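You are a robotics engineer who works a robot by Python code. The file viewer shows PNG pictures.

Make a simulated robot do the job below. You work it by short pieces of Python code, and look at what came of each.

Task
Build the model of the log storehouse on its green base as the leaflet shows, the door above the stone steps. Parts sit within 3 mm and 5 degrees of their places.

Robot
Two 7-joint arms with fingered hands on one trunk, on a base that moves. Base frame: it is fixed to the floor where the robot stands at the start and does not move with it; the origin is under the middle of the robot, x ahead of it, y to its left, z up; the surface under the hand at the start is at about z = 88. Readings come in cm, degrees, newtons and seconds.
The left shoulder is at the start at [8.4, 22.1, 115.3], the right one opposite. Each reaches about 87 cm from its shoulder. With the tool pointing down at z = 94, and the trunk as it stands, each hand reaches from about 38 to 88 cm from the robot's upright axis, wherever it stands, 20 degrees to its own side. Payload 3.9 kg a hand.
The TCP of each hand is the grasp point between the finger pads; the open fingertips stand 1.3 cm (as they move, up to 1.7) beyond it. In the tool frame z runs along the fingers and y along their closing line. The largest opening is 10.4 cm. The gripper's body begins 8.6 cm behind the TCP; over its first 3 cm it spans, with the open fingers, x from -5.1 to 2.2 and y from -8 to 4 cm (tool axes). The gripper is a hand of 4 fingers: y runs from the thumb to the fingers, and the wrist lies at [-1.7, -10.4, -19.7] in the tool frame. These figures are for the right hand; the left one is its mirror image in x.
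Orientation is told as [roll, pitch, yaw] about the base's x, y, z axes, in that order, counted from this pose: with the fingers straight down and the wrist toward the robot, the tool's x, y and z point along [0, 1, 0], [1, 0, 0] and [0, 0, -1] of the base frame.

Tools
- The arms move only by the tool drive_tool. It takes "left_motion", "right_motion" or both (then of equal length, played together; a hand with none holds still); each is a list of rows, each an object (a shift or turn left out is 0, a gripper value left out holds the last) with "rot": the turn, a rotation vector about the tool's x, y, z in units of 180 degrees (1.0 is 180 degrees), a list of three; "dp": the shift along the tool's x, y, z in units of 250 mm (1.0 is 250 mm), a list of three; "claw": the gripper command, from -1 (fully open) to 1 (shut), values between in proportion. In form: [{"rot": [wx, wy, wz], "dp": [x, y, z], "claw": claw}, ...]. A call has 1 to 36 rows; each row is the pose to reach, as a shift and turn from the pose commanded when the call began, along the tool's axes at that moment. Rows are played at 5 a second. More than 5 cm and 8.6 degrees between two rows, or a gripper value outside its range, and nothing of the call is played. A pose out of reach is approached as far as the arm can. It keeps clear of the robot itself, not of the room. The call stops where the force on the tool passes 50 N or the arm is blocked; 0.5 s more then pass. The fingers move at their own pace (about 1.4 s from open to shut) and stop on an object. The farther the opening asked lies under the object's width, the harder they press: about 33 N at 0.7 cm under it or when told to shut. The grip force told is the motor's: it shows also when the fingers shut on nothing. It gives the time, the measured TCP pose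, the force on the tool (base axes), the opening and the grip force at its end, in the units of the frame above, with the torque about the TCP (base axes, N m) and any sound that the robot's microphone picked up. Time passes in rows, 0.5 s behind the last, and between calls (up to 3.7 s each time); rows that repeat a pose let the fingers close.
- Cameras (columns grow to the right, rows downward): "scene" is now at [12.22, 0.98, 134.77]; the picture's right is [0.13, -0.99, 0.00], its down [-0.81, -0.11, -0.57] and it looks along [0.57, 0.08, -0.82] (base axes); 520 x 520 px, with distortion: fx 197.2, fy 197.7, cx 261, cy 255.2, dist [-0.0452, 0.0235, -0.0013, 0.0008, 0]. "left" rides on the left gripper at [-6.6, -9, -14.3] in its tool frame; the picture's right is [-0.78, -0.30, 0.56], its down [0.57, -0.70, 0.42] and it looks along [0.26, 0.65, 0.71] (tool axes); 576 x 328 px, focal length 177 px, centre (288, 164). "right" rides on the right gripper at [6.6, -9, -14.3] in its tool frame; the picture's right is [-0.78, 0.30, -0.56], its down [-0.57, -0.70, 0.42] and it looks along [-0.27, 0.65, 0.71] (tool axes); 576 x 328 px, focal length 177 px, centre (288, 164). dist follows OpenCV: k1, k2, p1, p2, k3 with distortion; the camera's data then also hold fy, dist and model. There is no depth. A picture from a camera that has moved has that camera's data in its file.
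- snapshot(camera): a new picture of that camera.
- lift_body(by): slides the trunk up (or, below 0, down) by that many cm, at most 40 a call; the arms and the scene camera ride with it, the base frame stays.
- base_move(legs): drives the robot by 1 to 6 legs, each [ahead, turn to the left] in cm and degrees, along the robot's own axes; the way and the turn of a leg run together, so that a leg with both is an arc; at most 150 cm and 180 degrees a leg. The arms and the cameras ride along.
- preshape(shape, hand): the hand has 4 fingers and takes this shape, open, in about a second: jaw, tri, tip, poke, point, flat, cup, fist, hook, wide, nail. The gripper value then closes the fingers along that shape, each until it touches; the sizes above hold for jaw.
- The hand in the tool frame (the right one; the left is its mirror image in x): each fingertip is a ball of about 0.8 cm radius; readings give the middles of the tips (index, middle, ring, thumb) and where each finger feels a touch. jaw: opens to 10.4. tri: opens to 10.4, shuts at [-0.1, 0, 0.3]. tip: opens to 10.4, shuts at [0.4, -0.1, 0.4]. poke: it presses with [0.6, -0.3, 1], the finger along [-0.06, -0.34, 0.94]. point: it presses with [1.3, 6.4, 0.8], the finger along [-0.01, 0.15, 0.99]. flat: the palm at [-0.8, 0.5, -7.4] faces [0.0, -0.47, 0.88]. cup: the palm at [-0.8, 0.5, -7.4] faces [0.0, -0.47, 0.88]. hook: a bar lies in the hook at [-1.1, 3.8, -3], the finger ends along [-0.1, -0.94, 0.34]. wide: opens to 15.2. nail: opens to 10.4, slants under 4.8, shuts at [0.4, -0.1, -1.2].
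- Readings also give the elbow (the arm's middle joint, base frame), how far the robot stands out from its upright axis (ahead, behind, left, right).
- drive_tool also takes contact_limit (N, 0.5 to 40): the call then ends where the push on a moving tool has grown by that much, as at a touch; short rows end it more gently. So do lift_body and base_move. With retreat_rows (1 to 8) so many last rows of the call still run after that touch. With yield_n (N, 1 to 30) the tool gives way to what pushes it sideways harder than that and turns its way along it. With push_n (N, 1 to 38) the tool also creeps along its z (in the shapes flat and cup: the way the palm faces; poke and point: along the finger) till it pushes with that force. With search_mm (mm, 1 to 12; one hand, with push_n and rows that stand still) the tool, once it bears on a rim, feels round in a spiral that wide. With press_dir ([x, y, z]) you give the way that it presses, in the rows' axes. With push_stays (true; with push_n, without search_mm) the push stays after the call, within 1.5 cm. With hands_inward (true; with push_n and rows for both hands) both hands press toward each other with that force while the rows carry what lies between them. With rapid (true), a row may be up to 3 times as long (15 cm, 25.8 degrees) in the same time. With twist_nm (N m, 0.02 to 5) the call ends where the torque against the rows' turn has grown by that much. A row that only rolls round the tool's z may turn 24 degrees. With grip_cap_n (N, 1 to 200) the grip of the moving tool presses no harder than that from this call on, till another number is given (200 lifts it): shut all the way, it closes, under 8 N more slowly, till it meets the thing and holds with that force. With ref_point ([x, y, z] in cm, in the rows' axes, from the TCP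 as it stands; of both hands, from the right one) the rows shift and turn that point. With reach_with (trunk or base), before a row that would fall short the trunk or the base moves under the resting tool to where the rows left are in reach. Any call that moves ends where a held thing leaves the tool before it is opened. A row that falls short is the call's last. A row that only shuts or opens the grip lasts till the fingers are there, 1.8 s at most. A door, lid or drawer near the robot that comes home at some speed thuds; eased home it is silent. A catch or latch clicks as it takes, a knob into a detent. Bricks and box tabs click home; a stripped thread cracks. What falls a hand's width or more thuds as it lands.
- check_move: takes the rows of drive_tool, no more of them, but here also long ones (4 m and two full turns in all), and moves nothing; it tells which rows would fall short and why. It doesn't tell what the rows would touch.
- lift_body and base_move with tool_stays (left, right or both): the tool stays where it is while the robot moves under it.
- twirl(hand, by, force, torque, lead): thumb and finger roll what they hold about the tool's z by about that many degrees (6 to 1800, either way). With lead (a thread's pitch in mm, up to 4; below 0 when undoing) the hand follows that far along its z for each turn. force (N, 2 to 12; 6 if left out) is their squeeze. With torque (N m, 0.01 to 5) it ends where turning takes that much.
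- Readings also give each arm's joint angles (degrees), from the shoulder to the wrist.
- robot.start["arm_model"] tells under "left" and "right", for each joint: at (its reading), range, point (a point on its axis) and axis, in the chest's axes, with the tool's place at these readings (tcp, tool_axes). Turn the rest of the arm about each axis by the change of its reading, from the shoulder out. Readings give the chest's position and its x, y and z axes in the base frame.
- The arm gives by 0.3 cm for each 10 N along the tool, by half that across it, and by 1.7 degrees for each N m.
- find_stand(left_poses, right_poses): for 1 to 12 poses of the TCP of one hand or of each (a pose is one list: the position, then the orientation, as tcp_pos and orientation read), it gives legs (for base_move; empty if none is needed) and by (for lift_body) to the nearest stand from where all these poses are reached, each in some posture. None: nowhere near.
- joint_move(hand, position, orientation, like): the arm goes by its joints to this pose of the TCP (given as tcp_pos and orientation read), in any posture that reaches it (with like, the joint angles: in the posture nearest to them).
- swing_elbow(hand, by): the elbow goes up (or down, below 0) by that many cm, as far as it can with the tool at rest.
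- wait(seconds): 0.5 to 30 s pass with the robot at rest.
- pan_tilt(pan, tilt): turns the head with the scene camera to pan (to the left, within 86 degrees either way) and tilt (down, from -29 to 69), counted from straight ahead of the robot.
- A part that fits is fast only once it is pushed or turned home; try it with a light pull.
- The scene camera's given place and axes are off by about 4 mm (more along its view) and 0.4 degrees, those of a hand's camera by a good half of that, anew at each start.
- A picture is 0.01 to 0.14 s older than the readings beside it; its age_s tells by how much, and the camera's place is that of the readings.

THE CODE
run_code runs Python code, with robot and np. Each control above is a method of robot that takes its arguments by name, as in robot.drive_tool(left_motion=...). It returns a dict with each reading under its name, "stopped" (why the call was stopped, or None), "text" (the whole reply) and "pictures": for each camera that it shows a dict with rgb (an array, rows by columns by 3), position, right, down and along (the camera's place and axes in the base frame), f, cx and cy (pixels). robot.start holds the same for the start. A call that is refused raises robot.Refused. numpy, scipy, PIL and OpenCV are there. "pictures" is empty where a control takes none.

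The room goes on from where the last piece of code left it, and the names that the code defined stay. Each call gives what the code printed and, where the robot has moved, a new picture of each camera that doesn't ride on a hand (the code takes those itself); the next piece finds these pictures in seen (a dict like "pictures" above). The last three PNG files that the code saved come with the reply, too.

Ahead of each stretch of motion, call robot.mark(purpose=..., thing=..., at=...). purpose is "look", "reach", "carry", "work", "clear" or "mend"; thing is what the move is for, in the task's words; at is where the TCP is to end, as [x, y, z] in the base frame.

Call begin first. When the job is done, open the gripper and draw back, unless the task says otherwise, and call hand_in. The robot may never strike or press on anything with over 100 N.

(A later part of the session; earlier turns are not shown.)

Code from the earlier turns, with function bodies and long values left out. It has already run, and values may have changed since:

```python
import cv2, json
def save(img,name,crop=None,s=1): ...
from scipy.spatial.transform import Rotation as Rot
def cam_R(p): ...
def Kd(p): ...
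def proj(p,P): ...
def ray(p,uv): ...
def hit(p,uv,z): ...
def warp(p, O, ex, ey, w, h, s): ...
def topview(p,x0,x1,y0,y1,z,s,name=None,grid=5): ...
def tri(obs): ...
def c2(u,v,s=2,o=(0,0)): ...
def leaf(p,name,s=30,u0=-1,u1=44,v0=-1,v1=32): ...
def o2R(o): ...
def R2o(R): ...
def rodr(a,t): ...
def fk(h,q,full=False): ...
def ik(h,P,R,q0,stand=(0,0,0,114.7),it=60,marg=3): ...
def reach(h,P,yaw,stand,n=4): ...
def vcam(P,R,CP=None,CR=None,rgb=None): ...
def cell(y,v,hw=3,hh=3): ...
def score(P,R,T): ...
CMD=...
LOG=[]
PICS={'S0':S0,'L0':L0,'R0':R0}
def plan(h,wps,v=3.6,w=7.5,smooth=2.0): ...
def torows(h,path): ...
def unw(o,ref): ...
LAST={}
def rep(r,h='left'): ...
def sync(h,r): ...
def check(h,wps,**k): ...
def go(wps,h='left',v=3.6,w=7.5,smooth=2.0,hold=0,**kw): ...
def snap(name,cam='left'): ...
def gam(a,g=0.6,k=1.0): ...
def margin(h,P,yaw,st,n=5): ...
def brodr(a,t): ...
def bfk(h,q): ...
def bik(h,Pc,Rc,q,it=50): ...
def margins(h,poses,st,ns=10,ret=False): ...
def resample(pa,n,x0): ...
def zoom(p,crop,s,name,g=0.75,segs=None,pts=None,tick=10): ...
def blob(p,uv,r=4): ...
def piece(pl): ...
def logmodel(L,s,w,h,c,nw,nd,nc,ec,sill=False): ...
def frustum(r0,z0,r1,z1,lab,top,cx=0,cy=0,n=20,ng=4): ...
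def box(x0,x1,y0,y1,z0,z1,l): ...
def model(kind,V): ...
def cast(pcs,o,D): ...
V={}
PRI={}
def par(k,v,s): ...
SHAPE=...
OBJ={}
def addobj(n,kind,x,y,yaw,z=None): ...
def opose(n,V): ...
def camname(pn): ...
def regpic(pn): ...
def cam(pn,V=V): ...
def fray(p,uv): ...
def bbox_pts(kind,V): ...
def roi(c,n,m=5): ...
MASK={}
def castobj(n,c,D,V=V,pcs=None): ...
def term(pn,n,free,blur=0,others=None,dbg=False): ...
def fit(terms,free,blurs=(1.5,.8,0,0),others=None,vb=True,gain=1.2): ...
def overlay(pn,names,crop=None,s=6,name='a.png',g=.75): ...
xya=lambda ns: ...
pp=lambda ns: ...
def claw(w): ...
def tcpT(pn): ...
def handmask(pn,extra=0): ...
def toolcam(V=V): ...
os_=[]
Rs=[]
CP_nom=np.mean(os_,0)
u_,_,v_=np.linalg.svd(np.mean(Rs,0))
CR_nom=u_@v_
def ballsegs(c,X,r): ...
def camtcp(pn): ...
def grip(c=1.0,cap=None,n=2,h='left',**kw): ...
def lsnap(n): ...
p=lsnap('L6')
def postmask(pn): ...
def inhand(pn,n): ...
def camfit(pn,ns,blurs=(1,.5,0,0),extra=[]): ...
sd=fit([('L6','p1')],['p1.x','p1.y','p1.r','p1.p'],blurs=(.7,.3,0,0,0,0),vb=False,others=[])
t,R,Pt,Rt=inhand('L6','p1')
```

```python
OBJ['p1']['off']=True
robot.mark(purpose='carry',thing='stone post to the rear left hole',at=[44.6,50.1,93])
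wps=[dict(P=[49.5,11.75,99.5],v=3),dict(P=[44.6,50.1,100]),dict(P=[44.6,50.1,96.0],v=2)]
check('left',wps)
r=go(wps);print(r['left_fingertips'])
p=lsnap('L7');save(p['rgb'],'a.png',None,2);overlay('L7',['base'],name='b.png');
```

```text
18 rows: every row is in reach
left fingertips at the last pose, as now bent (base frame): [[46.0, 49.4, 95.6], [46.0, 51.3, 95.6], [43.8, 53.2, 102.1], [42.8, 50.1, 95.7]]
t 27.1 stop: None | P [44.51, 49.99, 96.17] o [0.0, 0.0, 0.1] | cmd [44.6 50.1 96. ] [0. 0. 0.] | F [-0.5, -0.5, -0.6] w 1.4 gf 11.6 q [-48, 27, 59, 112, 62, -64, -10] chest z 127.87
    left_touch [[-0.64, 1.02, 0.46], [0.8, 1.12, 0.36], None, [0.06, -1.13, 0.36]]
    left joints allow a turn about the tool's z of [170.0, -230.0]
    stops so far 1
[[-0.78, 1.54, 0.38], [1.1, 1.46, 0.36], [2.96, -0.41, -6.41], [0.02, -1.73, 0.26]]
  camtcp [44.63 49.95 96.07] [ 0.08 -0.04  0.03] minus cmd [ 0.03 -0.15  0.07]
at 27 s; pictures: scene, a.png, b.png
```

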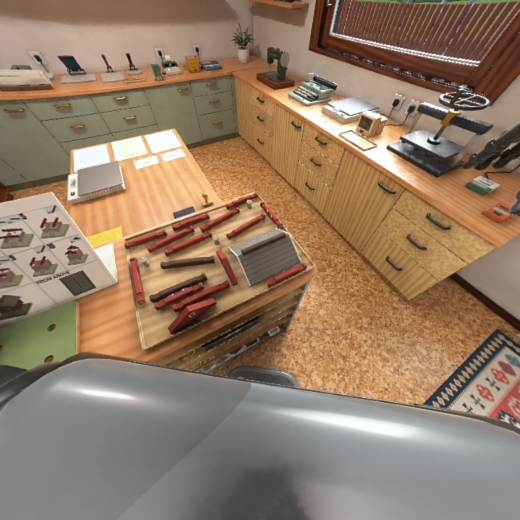

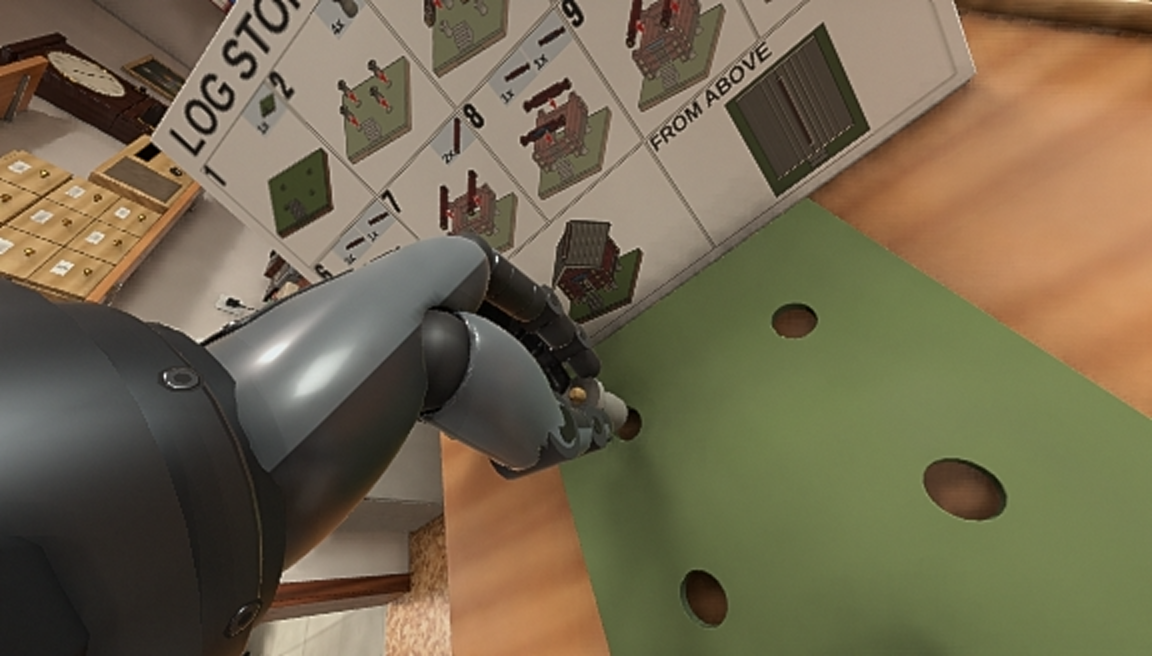

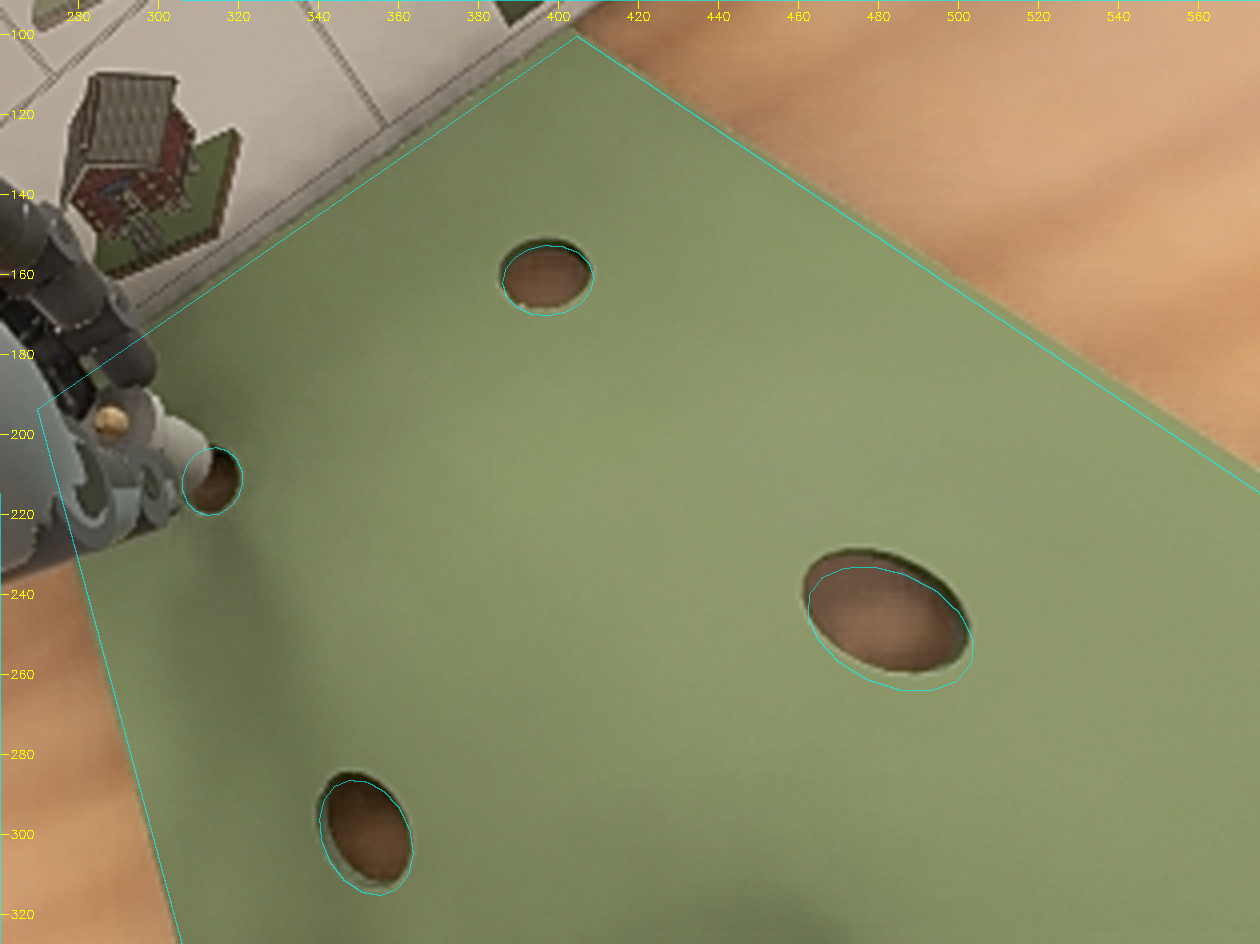

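```python
def castobj(n,c,D,V=V,pcs=None):
    R,t=opose(n,V);o=R.T@(c['position']-t);Do=D@R.astype(np.float32);kind=OBJ[n]['kind']
    if kind!='base':return cast(pcs or model(kind,V),o,Do)
    T,L=cast(model(kind,V)[:2],o,Do);i=np.nonzero(L==1)[0];X=o+Do[i]*T[i,None];X2=o+Do[i]*((-V['hd']-o[2])/Do[i,2])[:,None];k=13
    for sx in(1,-1):
        for sy in(1,-1):
            C=np.array([sx*V['hx'],sy*V['ss']]);a=np.linalg.norm(X[:,:2]-C,axis=1)<V['hr'];b=np.linalg.norm(X2[:,:2]-C,axis=1)<V['hr']
            L[i[a&b]]=k;L[i[a&~b]]=k+4;k+=1
    L[i[L[i]==1]]=1
    return T,L
par('hd',.35,.3);SHAPE['base']=['bf','br','bw','hr','hx','hd']
def fullpostmask(pn):
    m=handmask(pn);cv2.line(m,(288,197),(305,206),1,21)
fullpostmask('L7');regpic('L7')
BT=[(pn,'base') for pn in('L0','L1','L2','L7')]
V['base.z']=90.4;V['base.a']=0
fit(BT,xya(['base'])+['base.z'],blurs=(2,1.5,1,.5),vb=False,others=[],gain=1.4)
sd=fit(BT,xya(['base'])+['base.z']+SHAPE['base']+pp(['L7']),blurs=(.7,.5,0,0,0,0),vb=False,others=[],gain=1.4);print({k:(round(float(V[k]),2),round(float(s),2)) for k,s in sd.items()})
overlay('L7',['base'],(290,90,520,328),5,name='a.png');overlay('L1',['base'],name='b.png');overlay('L0',['base'],name='c.png');
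```

```text
{'base.x': (40.14, 0.01), 'base.y': (44.81, 0.01), 'base.a': (0.03, 0.05), 'base.z': (90.6, 0.03), 'bf': (13.34, 0.06), 'br': (10.58, 0.01), 'bw': (10.95, 0.01), 'hr': (1.04, 0.0), 'hx': (4.49, 0.01), 'hd': (0.66, 0.03), 'L7.0': (-0.09, 0.02), 'L7.1': (0.06, 0.03), 'L7.2': (-0.14, 0.03), 'L7.3': (0.05, 0.05), 'L7.4': (0.06, 0.06), 'L7.5': (-0.02, 0.05)}
at 27 s; pictures: a.png, b.png, c.png
```

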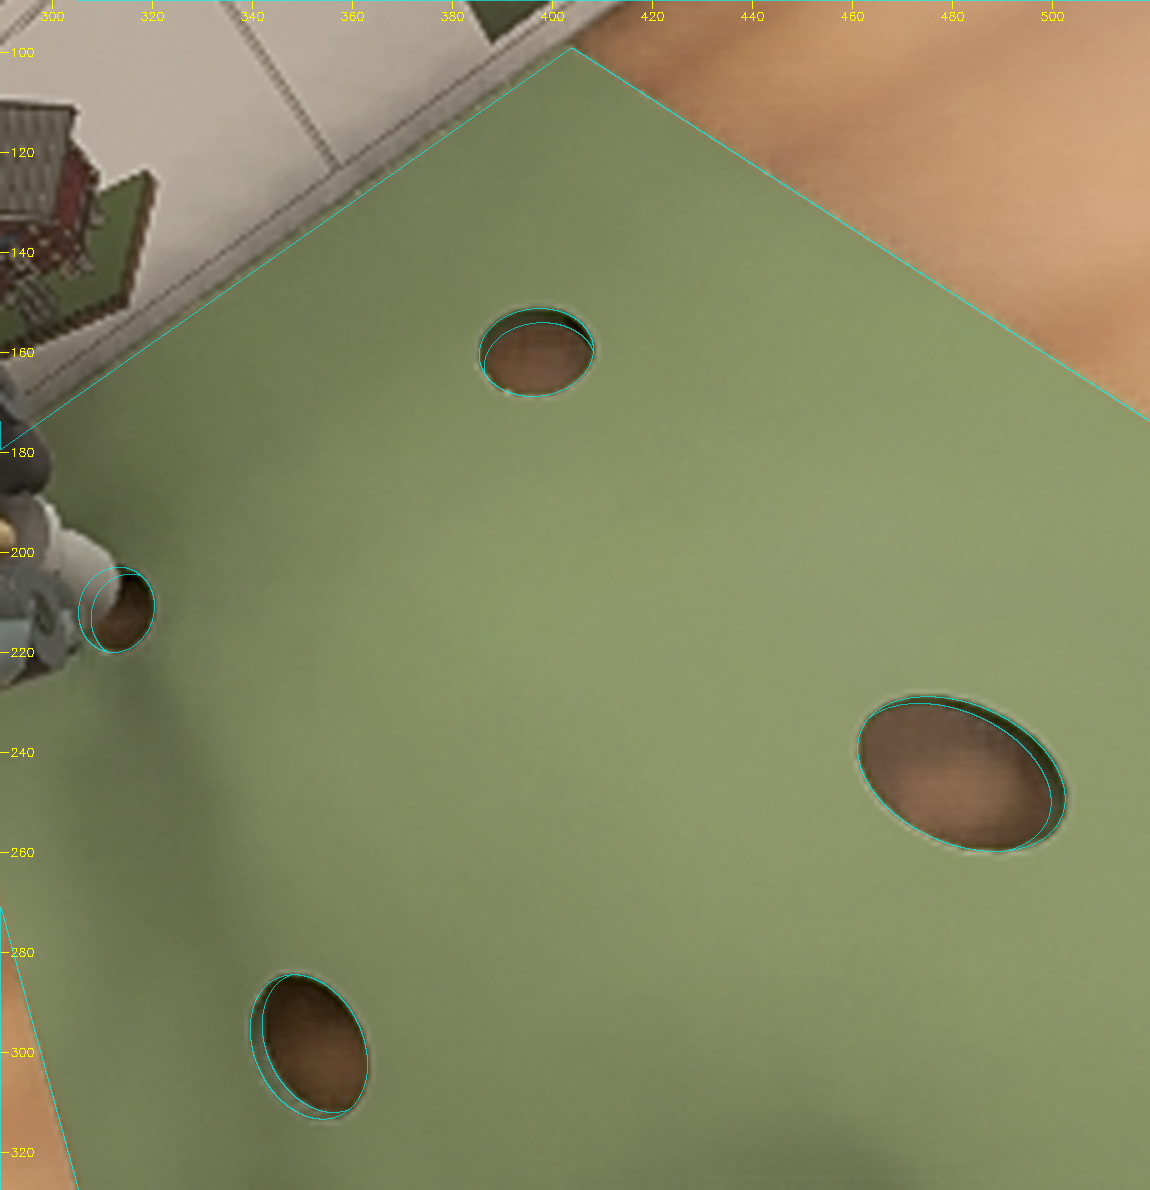

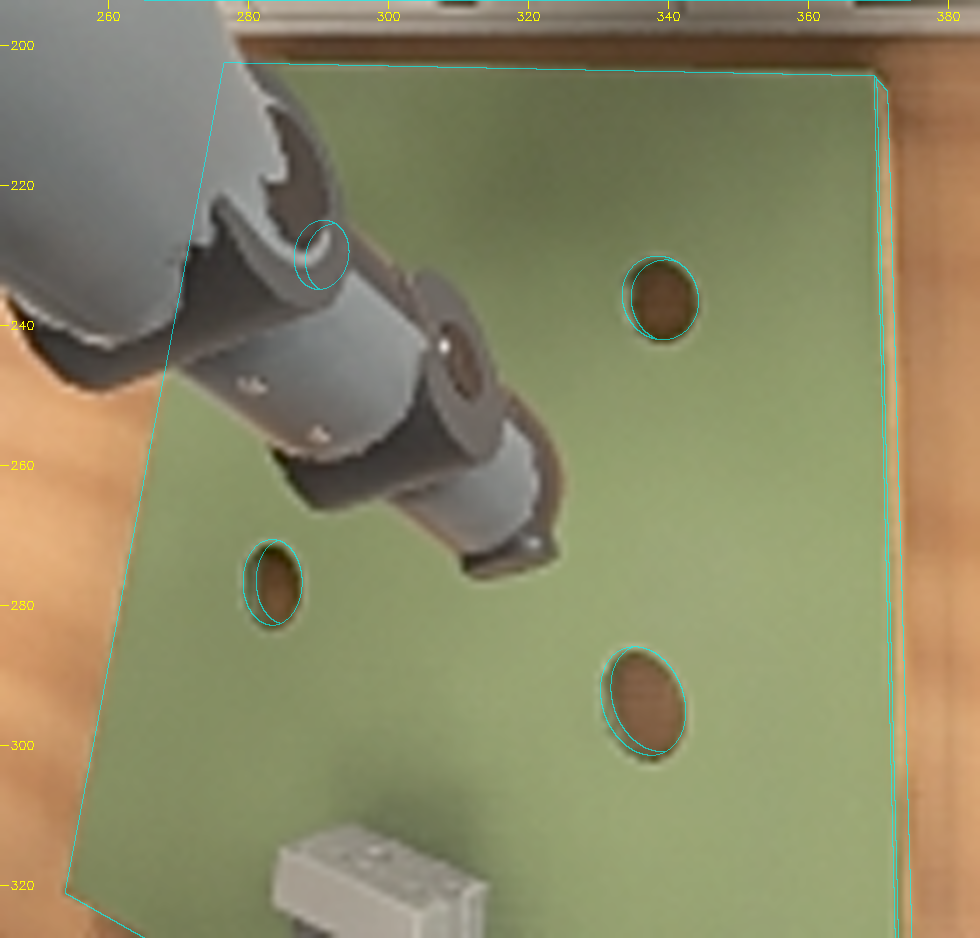

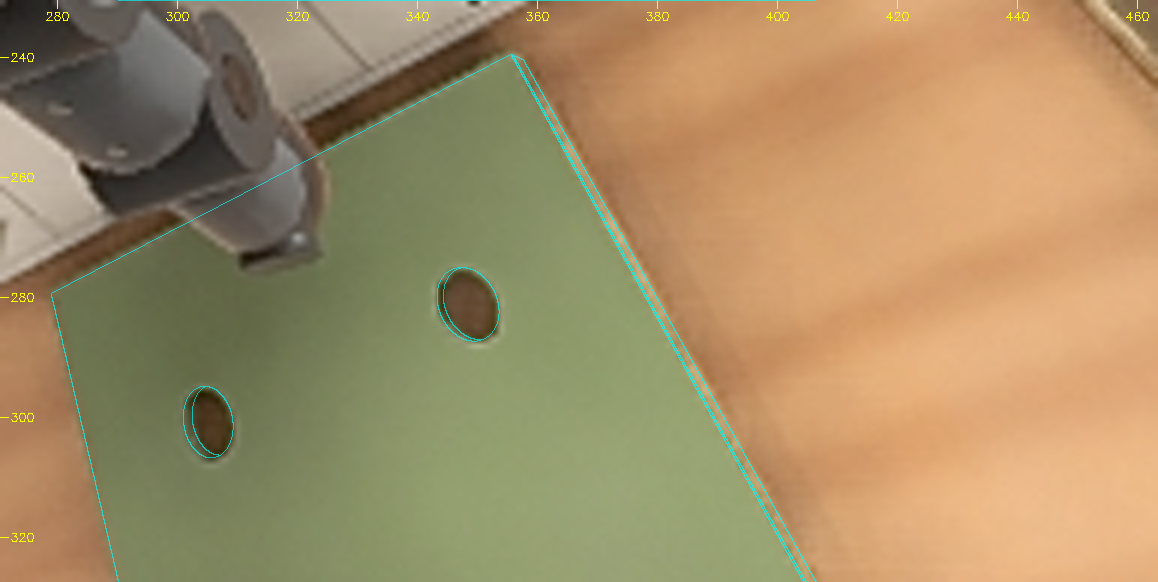

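```python
for k,v in dict(hx=4.5,bw=10.97).items():par(k,v,.005)
def toolpose(pn):
    c=cam(pn);tc=toolcam();Rt=cam_R(c).T@cam_R(tc);return c['position']-Rt@tc['position'],Rt
def sethold(pn,n,t,R):
    Pt,Rt=toolpose(pn);W=Pt+Rt@t;e=Rot.from_matrix(Rt@R).as_euler('xyz',degrees=True);OBJ[n]['tray']=False
    for k,v,s in zip('xyzrpa',np.r_[W,e],(.3,.3,.05,3,3,2)):par(n+'.'+k,v,s)
def hole(sx,sy): R,t=opose('base',V);return t+R@[sx*4.5,sy*5.5,0]
tH,RH,_,_=inhand('L6','p1')
sethold('L7','p1',tH,RH);postmask('L7')
fit([('L7','p1')],['p1.x','p1.y','p1.r','p1.p'],blurs=(.3,0,0,0),vb=False,others=[])
t,R,Pt,Rt=inhand('L7','p1');ft=t+R@[0,0,-V['pH']];print('top',t,'foot',ft,'tool',Pt,R2o(Rt))
d=hole(1,1)-(Pt+Rt@ft);print('hole',hole(1,1),'delta',d)
overlay('L7',['p1','base'],(270,175,330,228),16,'a.png');
```

```text
top [0.11 0.1  0.1 ] foot [0.13 0.01 3.35] tool [44.53 50.   96.19] [ 0.01 -0.05 -0.02]
hole [44.64 50.31 90.6 ] delta [ 0.1   0.18 -2.24]
at 27 s; pictures: a.png
```

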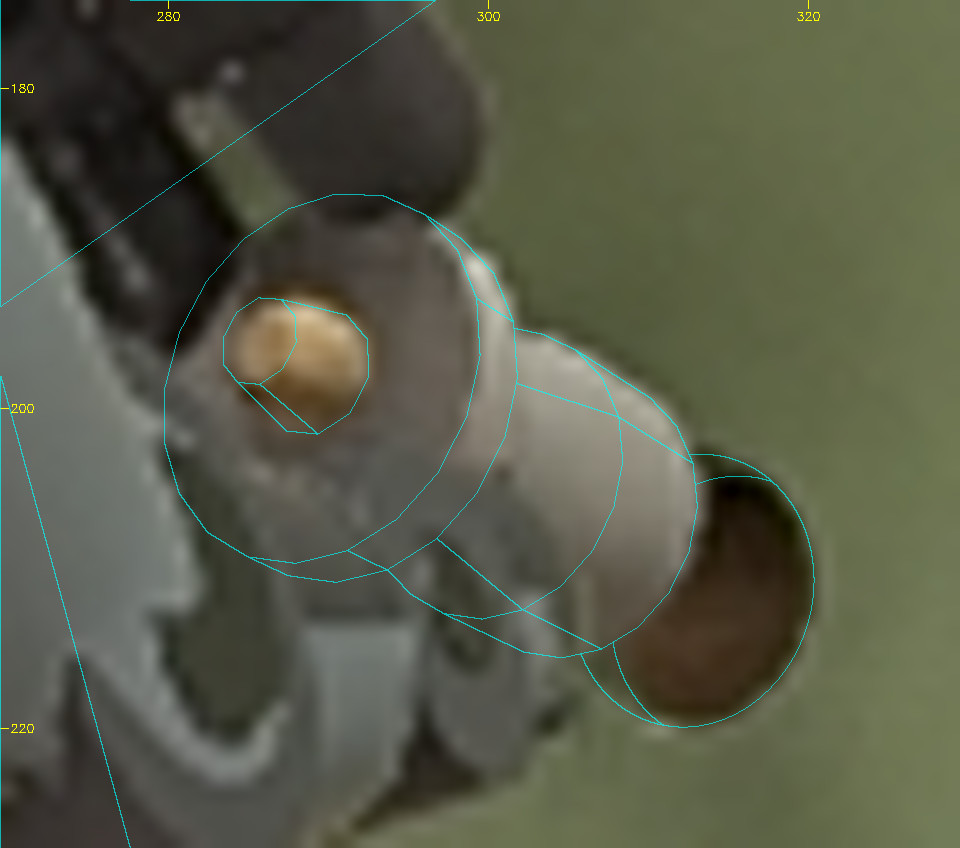

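```python
P0=CMD['left']['P'].copy();Prim=P0+d
r=go([dict(P=Prim+[0,0,.9],v=.5),dict(P=Prim+[0,0,.25],v=.4),dict(P=Prim+[0,0,-.85],v=.12)],smooth=1,contact_limit=3)
print(r['text'][-500:])
p=lsnap('L8');fullpostmask('L8');camfit('L8',['base']);print(toolpose('L8')[0])
sethold('L8','p1',t,R);overlay('L8',['p1','base'],(270,175,330,228),16,'a.png');zoom(p,(270,175,330,228),16,'b.png');
```

```text
t 30.5 stop: stopped in row 15 (left hand): the force on the tool changed by as much as was asked; the commanded pose now lies on the row's line, as far along as the tool got | P [44.67, 50.26, 93.21] o [0.0, 0.1, 0.1] | cmd [44.7  50.28 92.91] [0. 0. 0.] | F [-0.4, -0.5, 0.1] w 1.42 gf 11.8 q [-47, 26, 56, 109, 61, -61, -12] chest z 127.87
    left_touch [[-0.61, 0.95, 0.42], [0.83, 0.97, 0.44], None, [-0.01, -1.01, 0.25]]
    left joints allow a turn about the tool's z of [170.0, -230.0]
    stops so far 1
    stopped in row 15 (left hand) the force on the tool changed by as much as was asked; the commanded pose now lies on the row's line, as far along as the tool got
  !! off [-0.03 -0.02  0.3 ] 
a turn about the tool's z of: [170.0, -230.0]
trunk travel left (down, up): [-73.2, 20.8]
robot x, y, heading: [-6.87, 1.02, -35.8]
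stands out: [52.5, 23.7, 76.0, 58.1]
chest position: [-6.92, 0.96, 127.87]
chest axes: [[0.8092, -0.5876, 0.0], [0.5876, 0.8092, 0.0002], [-0.0001, -0.0001, 1.0]]
head pan, tilt: [7.6, 55.2]
stops so far: 1
stopped in row 15 (left hand): the force on the tool changed by as much as was asked; the commanded pose now lies on the row's line, as far along as the tool got
  camtcp [44.6  50.13 93.23] [ 0.07 -0.05 -0.  ] minus cmd [-0.07 -0.13  0.02]
[44.66 50.2  93.32]
at 30 s; pictures: scene, a.png, b.png
```

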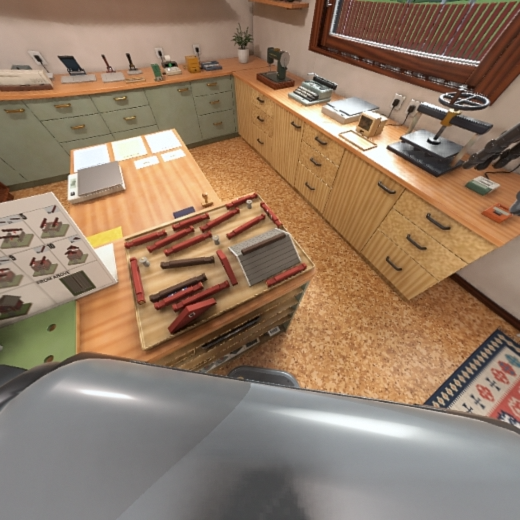

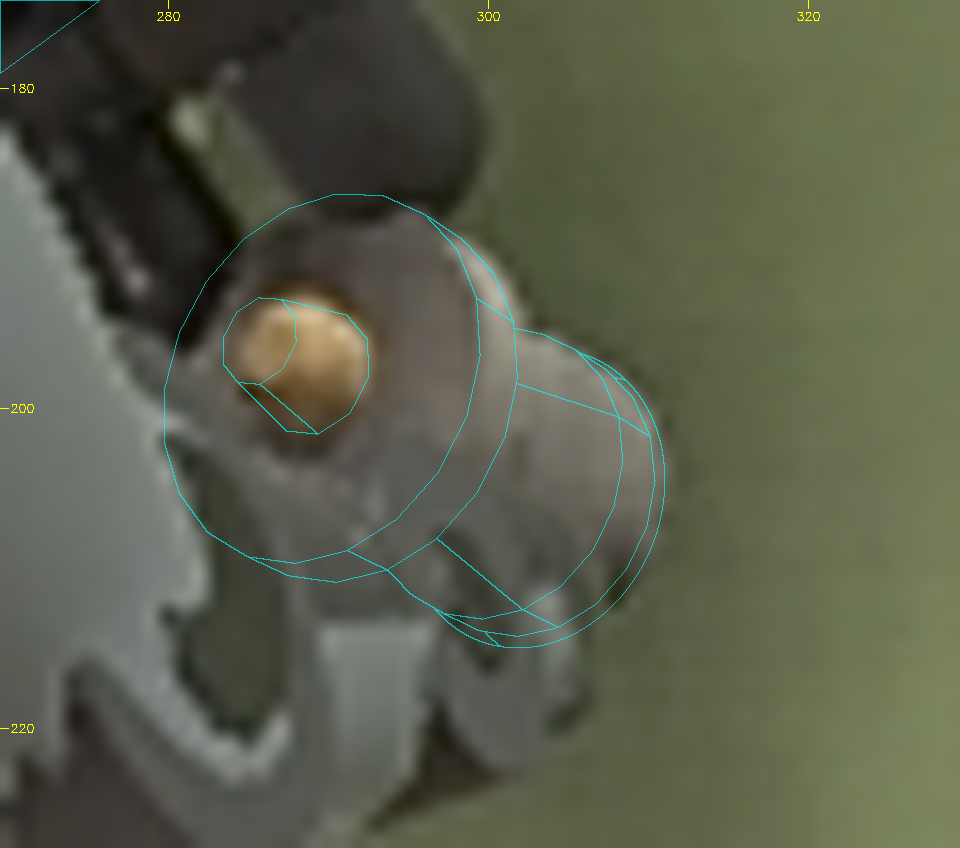

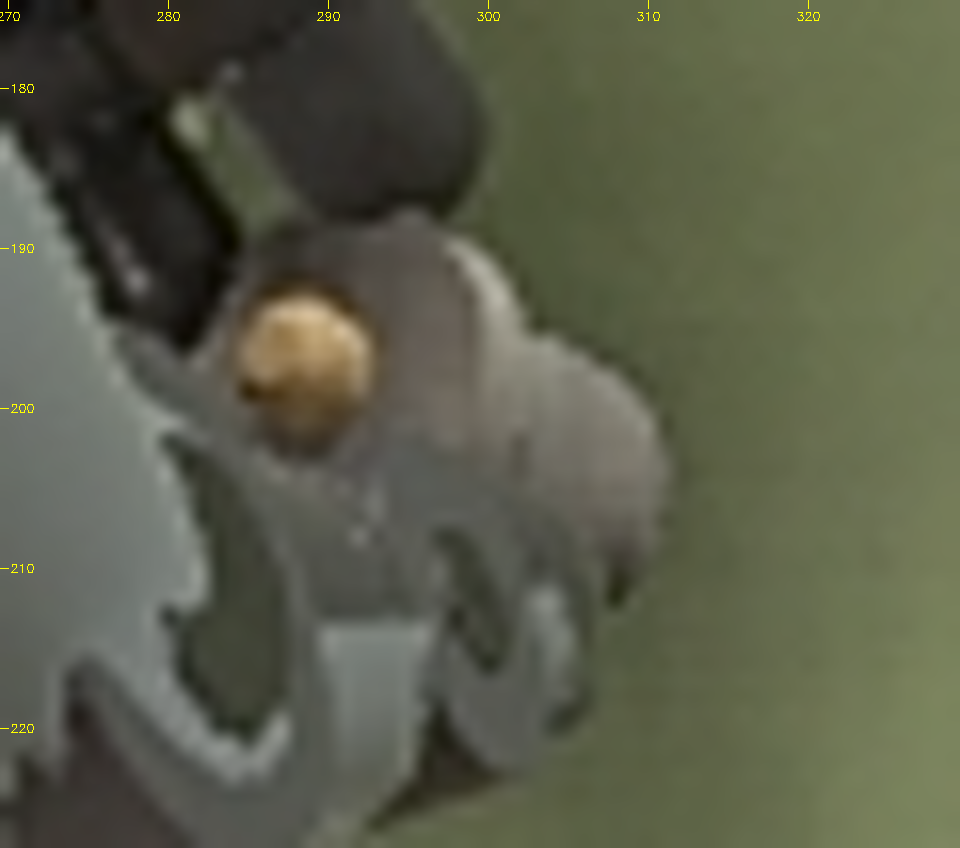

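```python
CMD['left']['P']=np.array([44.68,50.19,93.30]);CMD['left']['o']=np.zeros(3)
def placed(n,x,y,z,a=0):
    OBJ[n].update(off=False,tray=False)
    for k,v,s in zip('xyzrpa',(x,y,z,0,0,a),(.3,.3,.3,2,2,2)):par(n+'.'+k,v,s)
def go(wps,h='left',v=3.6,w=7.5,smooth=2.0,hold=0,pre=None,post=None,**kw):
    path=plan(h,wps,v,w,smooth);x0=np.r_[CMD[h]['P'],CMD[h]['o'],CMD[h]['c']]
    if pre is not None:path=np.r_[[np.r_[x0[:6],c] for c in pre],path]
    if hold:path=np.r_[path,np.repeat(path[-1:],hold,0)]
    if post is not None:path=np.r_[path,[np.r_[path[-1,:6],c] for c in post]]
    for pa in np.array_split(path,int(np.ceil(len(path)/36))):
        x0=np.r_[CMD[h]['P'],CMD[h]['o'],CMD[h]['c']]
        r=robot.drive_tool(**{h+'_motion':torows(h,pa)},**kw);m=np.array(r[h+'_tcp_pos']);x=pa[-1]
        if r['stopped']:
            X=resample(pa,len(pa)*30,x0);x=X[np.linalg.norm(X[:,:3]-m,axis=1).argmin()]
        CMD[h].update(P=x[:3].copy(),o=x[3:6].copy(),c=float(x[6]));off=m-x[:3]
        LOG.append((h,CMD[h]['P'].copy(),CMD[h]['o'].copy(),{k:v for k,v in r.items() if k!='pictures'}))
        if np.linalg.norm(off)>0.7:print('  !! OFF',off,r['text'][-400:]);sync(h,r);break
        if r['stopped']:break
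    rep(r,h);return r
def rep(r,h='left'):
    LAST['r']=r
    print('t',r['time'],'| P',r[h+'_tcp_pos'],r[h+'_orientation'],'| cmd',CMD[h]['P'].round(2),CMD[h]['o'].round(1),'| F',r.get(h+'_mean force',r[h+'_wrist_force']),'T',r[h+'_torque'],'w',r[h+'_grip_width'],'gf',r[h+'_finger_force'],'q',np.round(r[h+'_joint angles']).astype(int).tolist(),'chest',r['chest position'][2])
    if r['stopped']:print('   STOP:',r['stopped'])
    for k in r:
        if k not in robot.start and not any(s in k for s in('taken','joints allow','stops so far','stopped in','mean force')):print('   ',k,r[k])
Hh=hole(1,1);placed('p1',Hh[0],Hh[1],93.2)
G=opose('p2',V)[1]+[-.12,-.15,.05];print(G)
robot.mark(purpose='clear',thing='stone post',at=[44.7,50.2,99])
r=go([dict(c=claw(3.9),n=1)],smooth=0)
robot.mark(purpose='reach',thing='second stone post',at=G.tolist())
r=go([dict(P=[44.68,50.19,99],v=3),dict(P=[G[0],G[1],99]),dict(P=G,v=2.2)],hold=1)
p=lsnap('L9');overlay('L9',['p2','lB','lC'],(240,110,370,250),7,'a.png');
```

```text
[54.84 11.9  92.13]
t 32.0 | P [44.69, 50.27, 93.17] [0.0, 0.1, 0.1] | cmd [44.68 50.19 93.3 ] [0. 0. 0.] | F [0.05, 0.12, 0.35] T [0.01, 0.0, -0.03] w 3.65 gf 0.1 q [-47, 26, 56, 109, 61, -61, -12] chest 127.87
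t 36.1 | P [54.86, 12.2, 92.13] [0.0, 0.1, 0.1] | cmd [54.84 11.9  92.13] [0. 0. 0.] | F [0.4, -0.1, -0.7] T [-0.01, -0.02, 0.02] w 3.66 gf 0.1 q [-19, 33, 5, 123, 9, -75, 45] chest 127.89
  camtcp [54.83 12.02 92.09] [0.12 0.03 0.04] minus cmd [-0.01  0.12 -0.04]
at 36 s; pictures: scene, a.png
```

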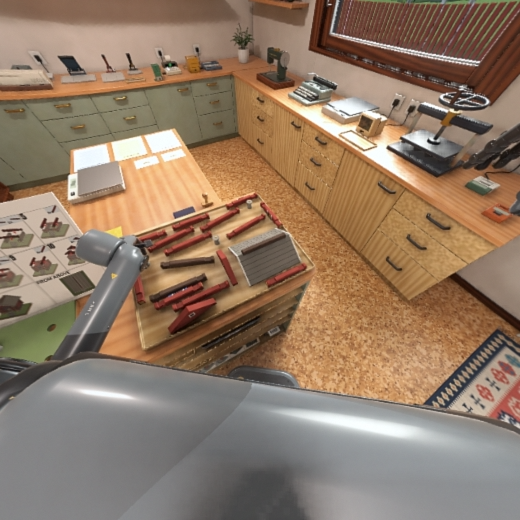

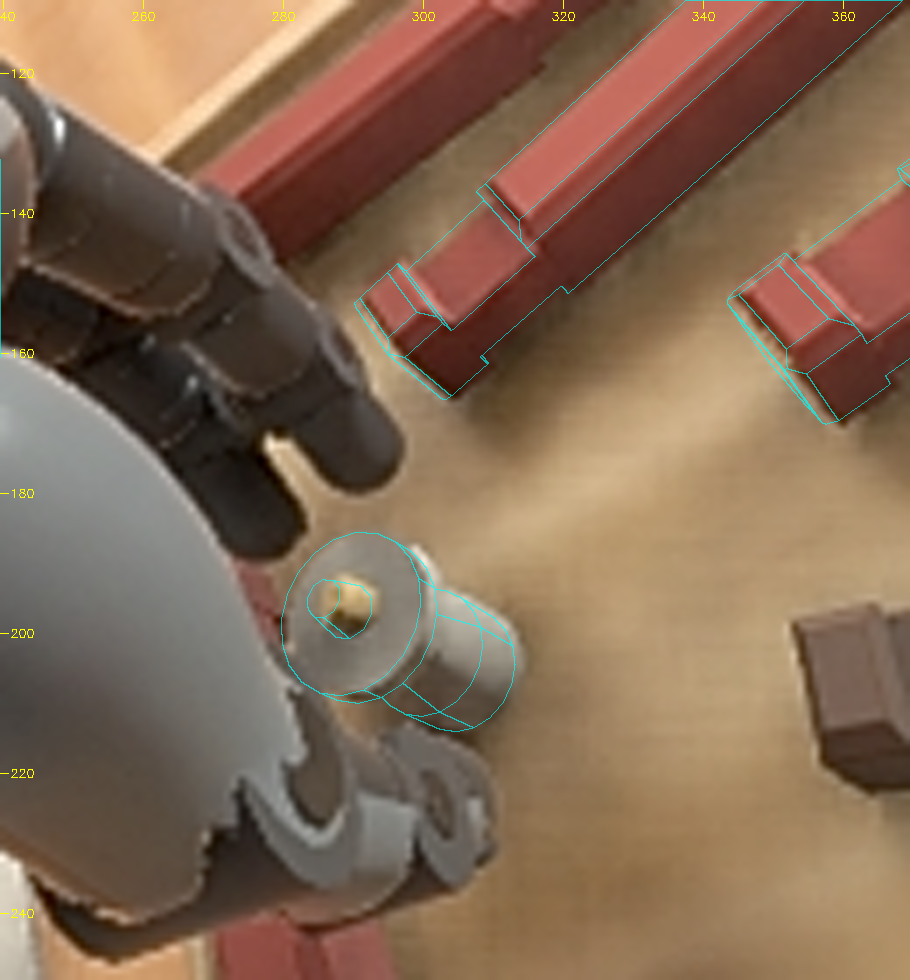

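```python
def gripmask(pn):
    m=handmask(pn);tc=toolcam();tips=np.array(PICS[pn]['read']['left_fingertips']);return m
def fitpost_tray(pn,n,ref):
    camfit(pn,ref,blurs=(1,.5,0));m=handmask(pn,-5)
    fit([(pn,n)],[n+'.x',n+'.y'],blurs=(1,.5,0,0),vb=False,others=[],gain=1.3)
    t,R,Pt,Rt=inhand(pn,n);print(n,opose(n,V)[1],'in tool',t,'tool',Pt);return t,Pt,Rt
t,Pt,Rt=fitpost_tray('L9','p2',['lB','lC','sill1','sB','lD'])
d=Rt@(t-[.13,.1,.1]);print(d)
r=go([dict(P=CMD['left']['P']+[d[0],d[1],0],n=1)],smooth=0,post=[1,1],grip_cap_n=12);print(r['left_fingertips'])
p=lsnap('L10');postmask('L10');OBJ['p2']['off']=True
sethold('L10','p2',tH,RH);overlay('L10',['p2'],(265,170,325,225),16,'a.png');
```

```text
p2 [54.92 12.02 92.08] in tool [-0.08  0.08 -0.  ] tool [54.84 12.1  92.08]
[-0.02 -0.21  0.1 ]
t 38.2 | P [54.84, 11.81, 91.9] [0.0, 0.1, 0.1] | cmd [54.82 11.69 92.13] [0. 0. 0.] | F [0.24, 0.32, -0.32] T [0.01, 0.03, 0.01] w 1.51 gf 10.3 q [-19, 33, 5, 123, 8, -75, 45] chest 127.89
    left_touch [[-0.42, 1.11, 0.43], [0.81, 1.18, 0.34], None, [0.25, -1.14, 0.26]]
[[-0.77, 1.47, 0.33], [1.13, 1.66, 0.44], [3.06, -0.74, -6.0], [0.02, -1.74, 0.34]]
  camtcp [54.87 11.72 91.91] [ 0.06 -0.04  0.12] minus cmd [ 0.05  0.03 -0.21]
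at 38 s; pictures: scene, a.png
```

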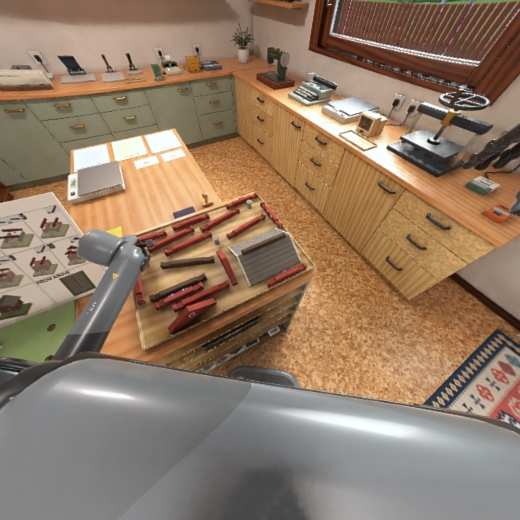

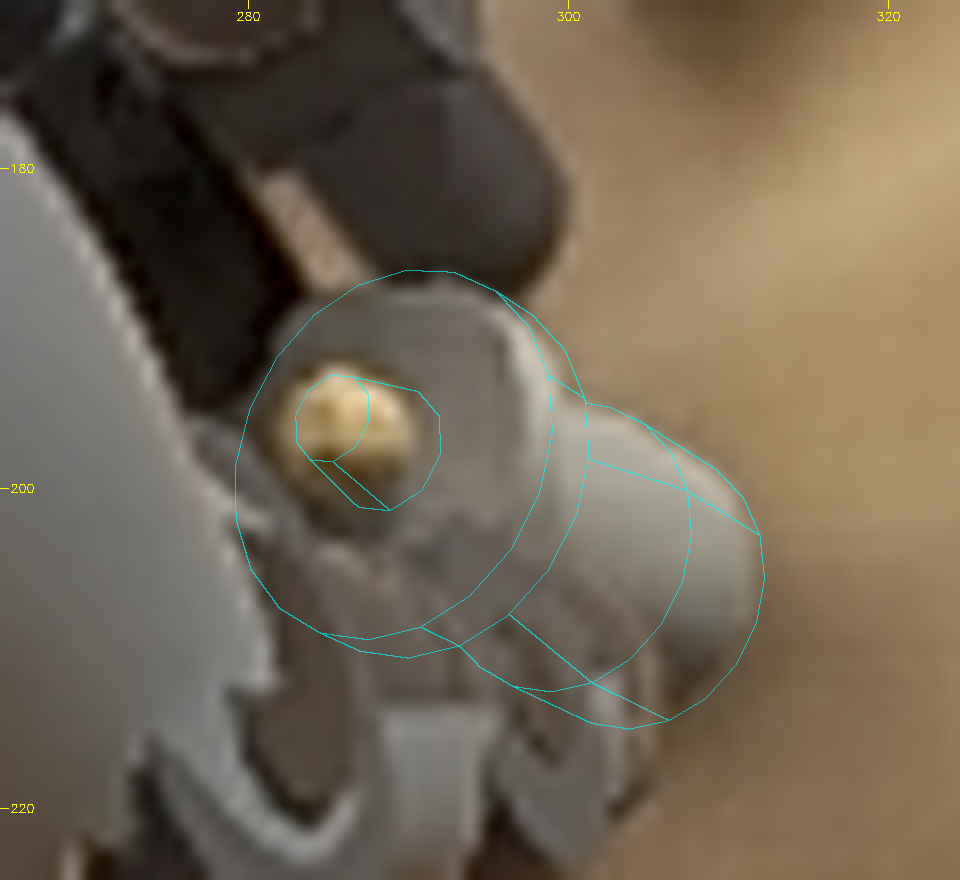

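```python
def measure_post_on_tray(pn,n,ref):
    handmask(pn);camfit(pn,ref,blurs=(1,.5,0));postmask(pn);z=V['zt']+V['pH'];Pt,Rt=toolpose(pn);sethold(pn,n,np.array([.13,.1,Pt[2]-z]),Rt.T)
    fit([(pn,n)],[n+'.x',n+'.y',n+'.r',n+'.p'],blurs=(1,.7,.3,0,0,0),vb=False,others=[],gain=1.3)
    t,R,Pt,Rt=inhand(pn,n);print('top in tool',t,'foot',t+R@[0,0,-V['pH']],'tool',Pt);OBJ[n]['off']=True;return t,R
def post_over(n,pn,t,R,sx,sy,yaw=0,via=[]):
    Hh=hole(sx,sy);P=Hh-o2R([0,0,yaw])@(t+R@[0,0,-V['pH']]);robot.mark(purpose='carry',thing='stone post to its socket in the base',at=(P+[0,0,-.6]).tolist())
    P0=CMD['left']['P'];r=go([dict(P=[P0[0],P0[1],99.5],v=3)]+via+[dict(P=[P[0],P[1],100],o=[0,0,yaw]),dict(P=P+[0,0,1.8],v=2)],hold=1)
    lsnap(pn);fullpostmask(pn);camfit(pn,['base'],blurs=(1,.5,0,0));print('camcorr',np.array([V[k] for k in pp([pn])]))
    sethold(pn,n,t,R);postmask(pn);fit([(pn,n)],[n+'.x',n+'.y',n+'.r',n+'.p'],blurs=(.5,.3,0,0,0),vb=False,others=[],gain=1.3)
    t,R,Pt,Rt=inhand(pn,n);ft=t+R@[0,0,-V['pH']];d=Hh-(Pt+Rt@ft);print('top',t,'foot',ft,'tool',Pt,R2o(Rt),'delta',d)
    overlay(pn,[n,'base'],(270,175,330,228),16,'a.png');overlay(pn,['base']+[m for m in('p1','p2','p3','p4') if not OBJ[m]['tray']],(0,0,576,328),2,'b.png');return t,R,d
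t,R=measure_post_on_tray('L10','p2',['lB','lC','sill1','sB','lD'])
t,R,d=post_over('p2','L11',t,R,1,-1)
```

```text
top in tool [ 0.22  0.15 -0.11] foot [0.21 0.07 3.14] tool [54.86 11.8  91.97]
t 41.7 | P [44.5, 38.99, 95.32] [0.0, 0.1, 0.1] | cmd [44.58 39.1  95.55] [0. 0. 0.] | F [0.2, -0.6, -0.4] T [-0.01, -0.02, -0.03] w 1.65 gf 11.6 q [-48, 19, 48, 129, 46, -65, 5] chest 127.89
    left_touch [[-0.39, 0.91, 0.36], [0.86, 1.04, 0.44], None, [0.18, -1.13, 0.25]]
  camtcp [44.47 39.01 95.44] [0.05 0.02 0.11] minus cmd [-0.11 -0.09 -0.1 ]
camcorr [-0.07 -0.03 -0.01  0.03  0.   -0.06]
top [ 0.27  0.14 -0.11] foot [0.18 0.06 3.14] tool [44.51 39.04 95.5 ] [ 0.   -0.02  0.13] delta [ 0.07  0.09 -1.75]
at 42 s; pictures: scene, a.png, b.png
```

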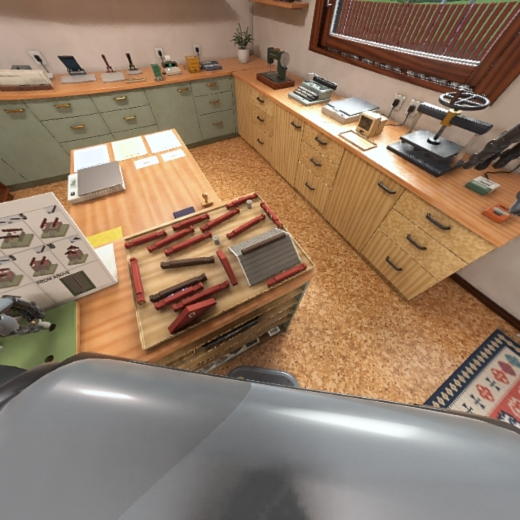

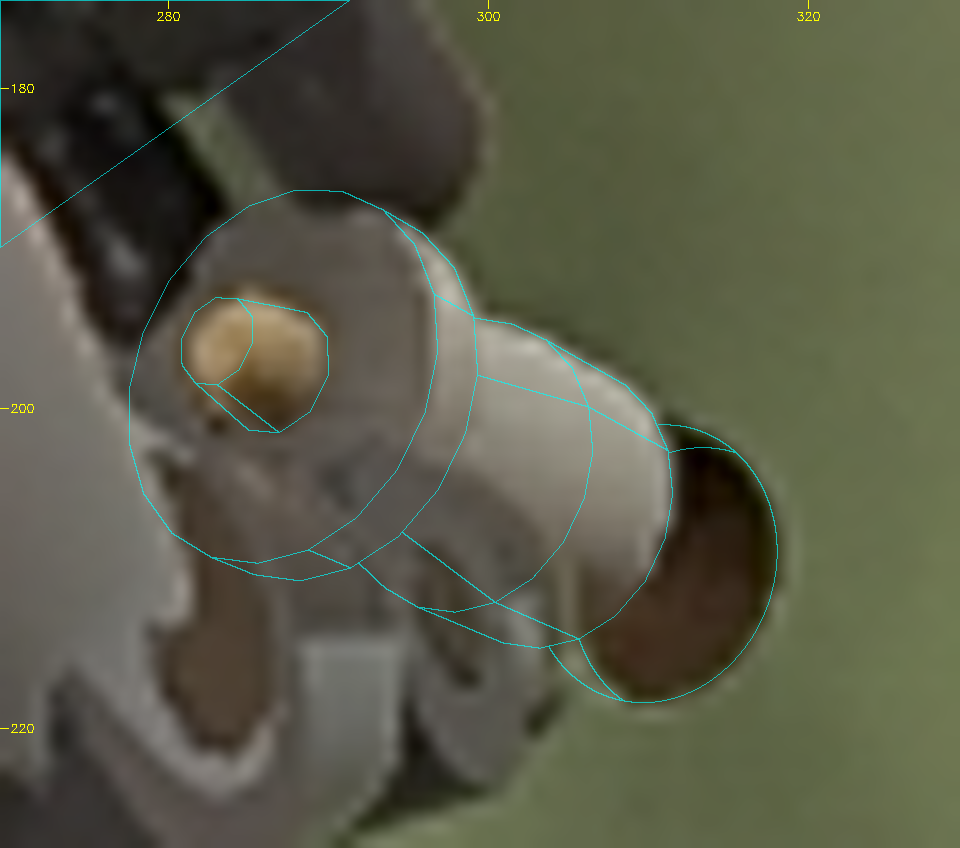

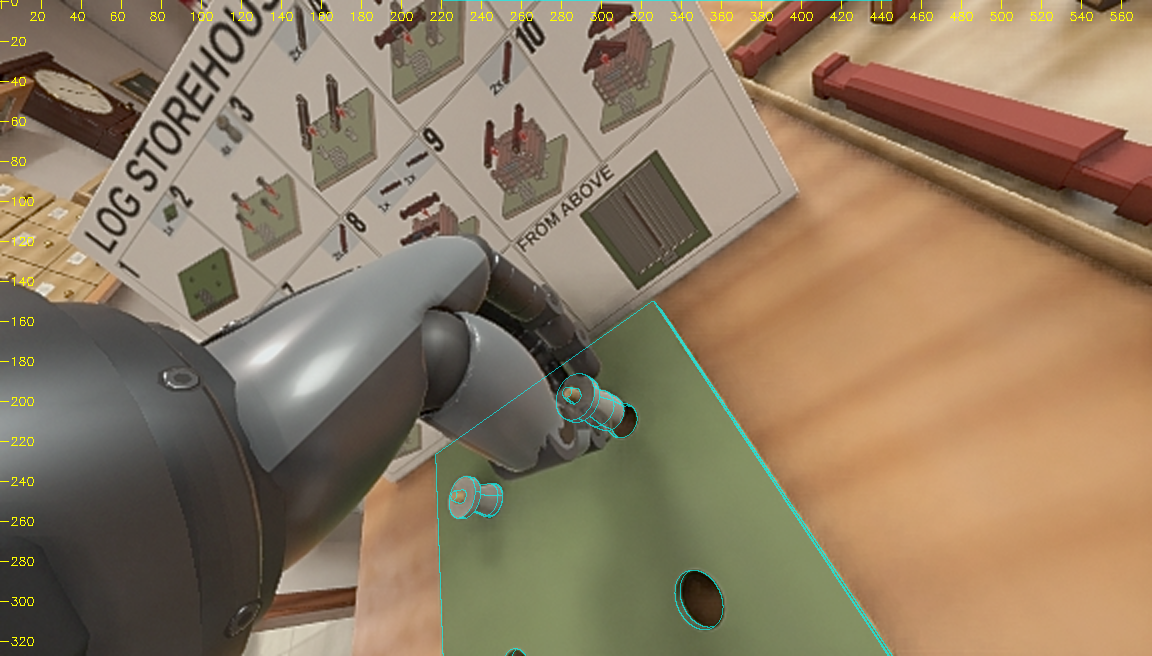

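```python
def post_in(n,d,t,sx,sy):
    Prim=CMD['left']['P']+d
    r=go([dict(P=Prim+[0,0,.8],v=.5),dict(P=Prim+[0,0,.25],v=.4),dict(P=Prim+[0,0,-.95],v=.12)],smooth=1,contact_limit=3)
    dep=Prim[2]-CMD['left']['P'][2];print('depth below rim',round(dep,2));return dep
dep=post_in('p2',d,t,1,-1)
p=lsnap('L12');fullpostmask('L12');camfit('L12',['base'],blurs=(.5,0,0));print(toolpose('L12')[0],'foot z',toolpose('L12')[0][2]-t[2]-V['pH'])
zoom(p,(270,175,330,228),12,'b.png');
```

```text
t 45.3 | P [44.52, 39.29, 93.12] [0.0, 0.1, 0.1] | cmd [44.65 39.19 93.12] [0. 0. 0.] | F [-1.0, -0.6, 1.2] T [0.01, 0.03, 0.03] w 1.6 gf 11.8 q [-47, 18, 45, 126, 44, -62, 3] chest 127.89
   STOP: stopped in row 15 (left hand): the force on the tool changed by as much as was asked; the commanded pose now lies on the row's line, as far along as the tool got
    left_touch [[-0.36, 1.01, 0.38], [0.86, 1.15, 0.39], None, [0.16, -1.21, 0.32]]
depth below rim 0.67
  camtcp [44.55 39.17 93.11] [ 0.04 -0.    0.04] minus cmd [-0.09 -0.02 -0.01]
[44.6  39.22 93.16] foot z 90.01447747075149
at 45 s; pictures: scene, b.png
```

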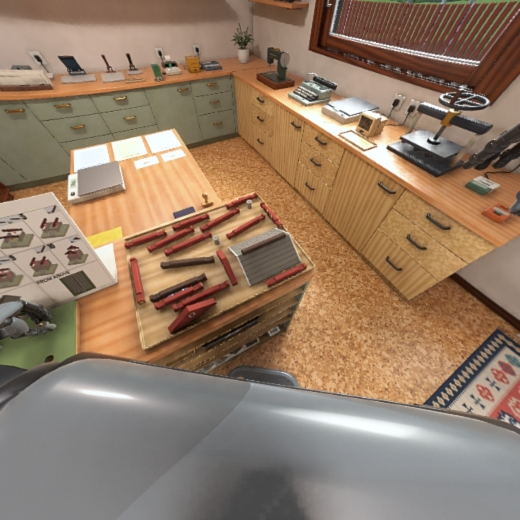

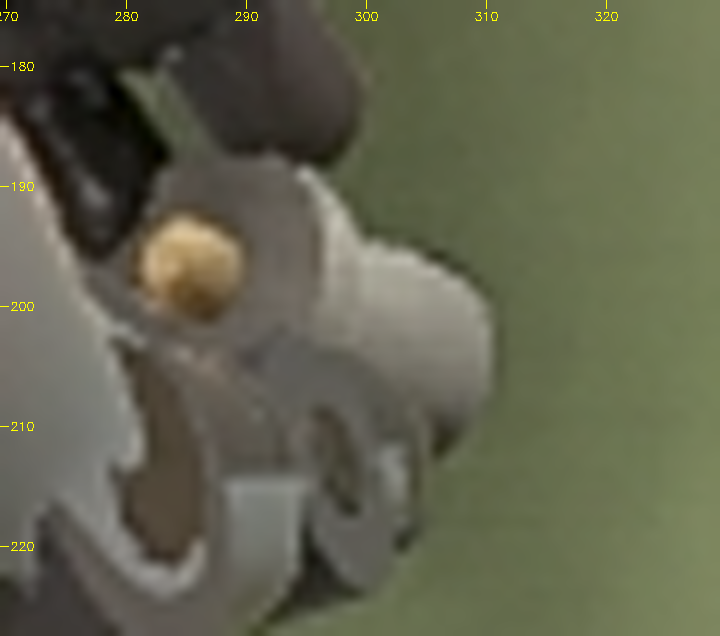

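```python
Hh=hole(1,-1);placed('p2',Hh[0],Hh[1],93.25)
def release(thing,w=3.9):
    robot.mark(purpose='clear',thing=thing,at=(CMD['left']['P']+[0,0,5]).tolist());return go([dict(c=claw(w),n=1)],smooth=0)
print(LAST['r']['left_elbow'])
yaw=-20;G=opose('p3',V)[1]-o2R([0,0,yaw])@[.13,.1,.1]+[0,-.08,.05];print(G)
P0=CMD['left']['P'].copy();wps=[dict(P=[P0[0],P0[1],99],v=3),dict(P=[G[0],G[1],99],o=[0,0,yaw]),dict(P=G,v=2.2)]
rr=check('left',wps)
release('stone post')
robot.mark(purpose='reach',thing='third stone post',at=G.tolist())
r=go(wps,hold=1);print(r['left_elbow'])
p=lsnap('L13');t,Pt,Rt=fitpost_tray('L13','p3',['lD','lE','d2','d1'])
overlay('L13',['p3','p4','lD','lE','d2','d1','lC'],(200,0,576,300),3,'a.png');
```

```text
[-0.34, 34.35, 109.36]
[ 52.1  -13.46  92.23]
22 rows: every row is in reach
left fingertips at the last pose, as now bent (base frame): [[53.2, -14.5, 91.8], [54.0, -12.8, 91.8], [52.8, -10.3, 98.7], [50.6, -12.6, 91.9]]
t 46.7 | P [44.56, 39.32, 93.08] [0.0, 0.1, 0.1] | cmd [44.65 39.19 93.12] [0. 0. 0.] | F [-0.27, -0.2, 0.36] T [-0.05, 0.0, -0.03] w 3.82 gf 0.1 q [-47, 18, 45, 126, 44, -62, 3] chest 127.89
t 51.5 | P [52.12, -13.22, 92.33] [0.2, 0.1, -19.6] | cmd [ 52.1  -13.46  92.23] [  0.   0. -20.] | F [0.1, -0.1, -0.1] T [0.02, 0.0, 0.03] w 3.83 gf 0.0 q [9, 27, -24, 111, 2, -81, 48] chest 127.94
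[24.94, 20.24, 102.43]
  camtcp [ 52.29 -13.34  92.31] [  0.06   0.02 -19.64] minus cmd [0.19 0.12 0.09]
p3 [ 52.26 -13.33  92.08] in tool [-0.05 -0.02  0.2 ] tool [ 52.29 -13.29  92.28]
at 51 s; pictures: scene, a.png
```

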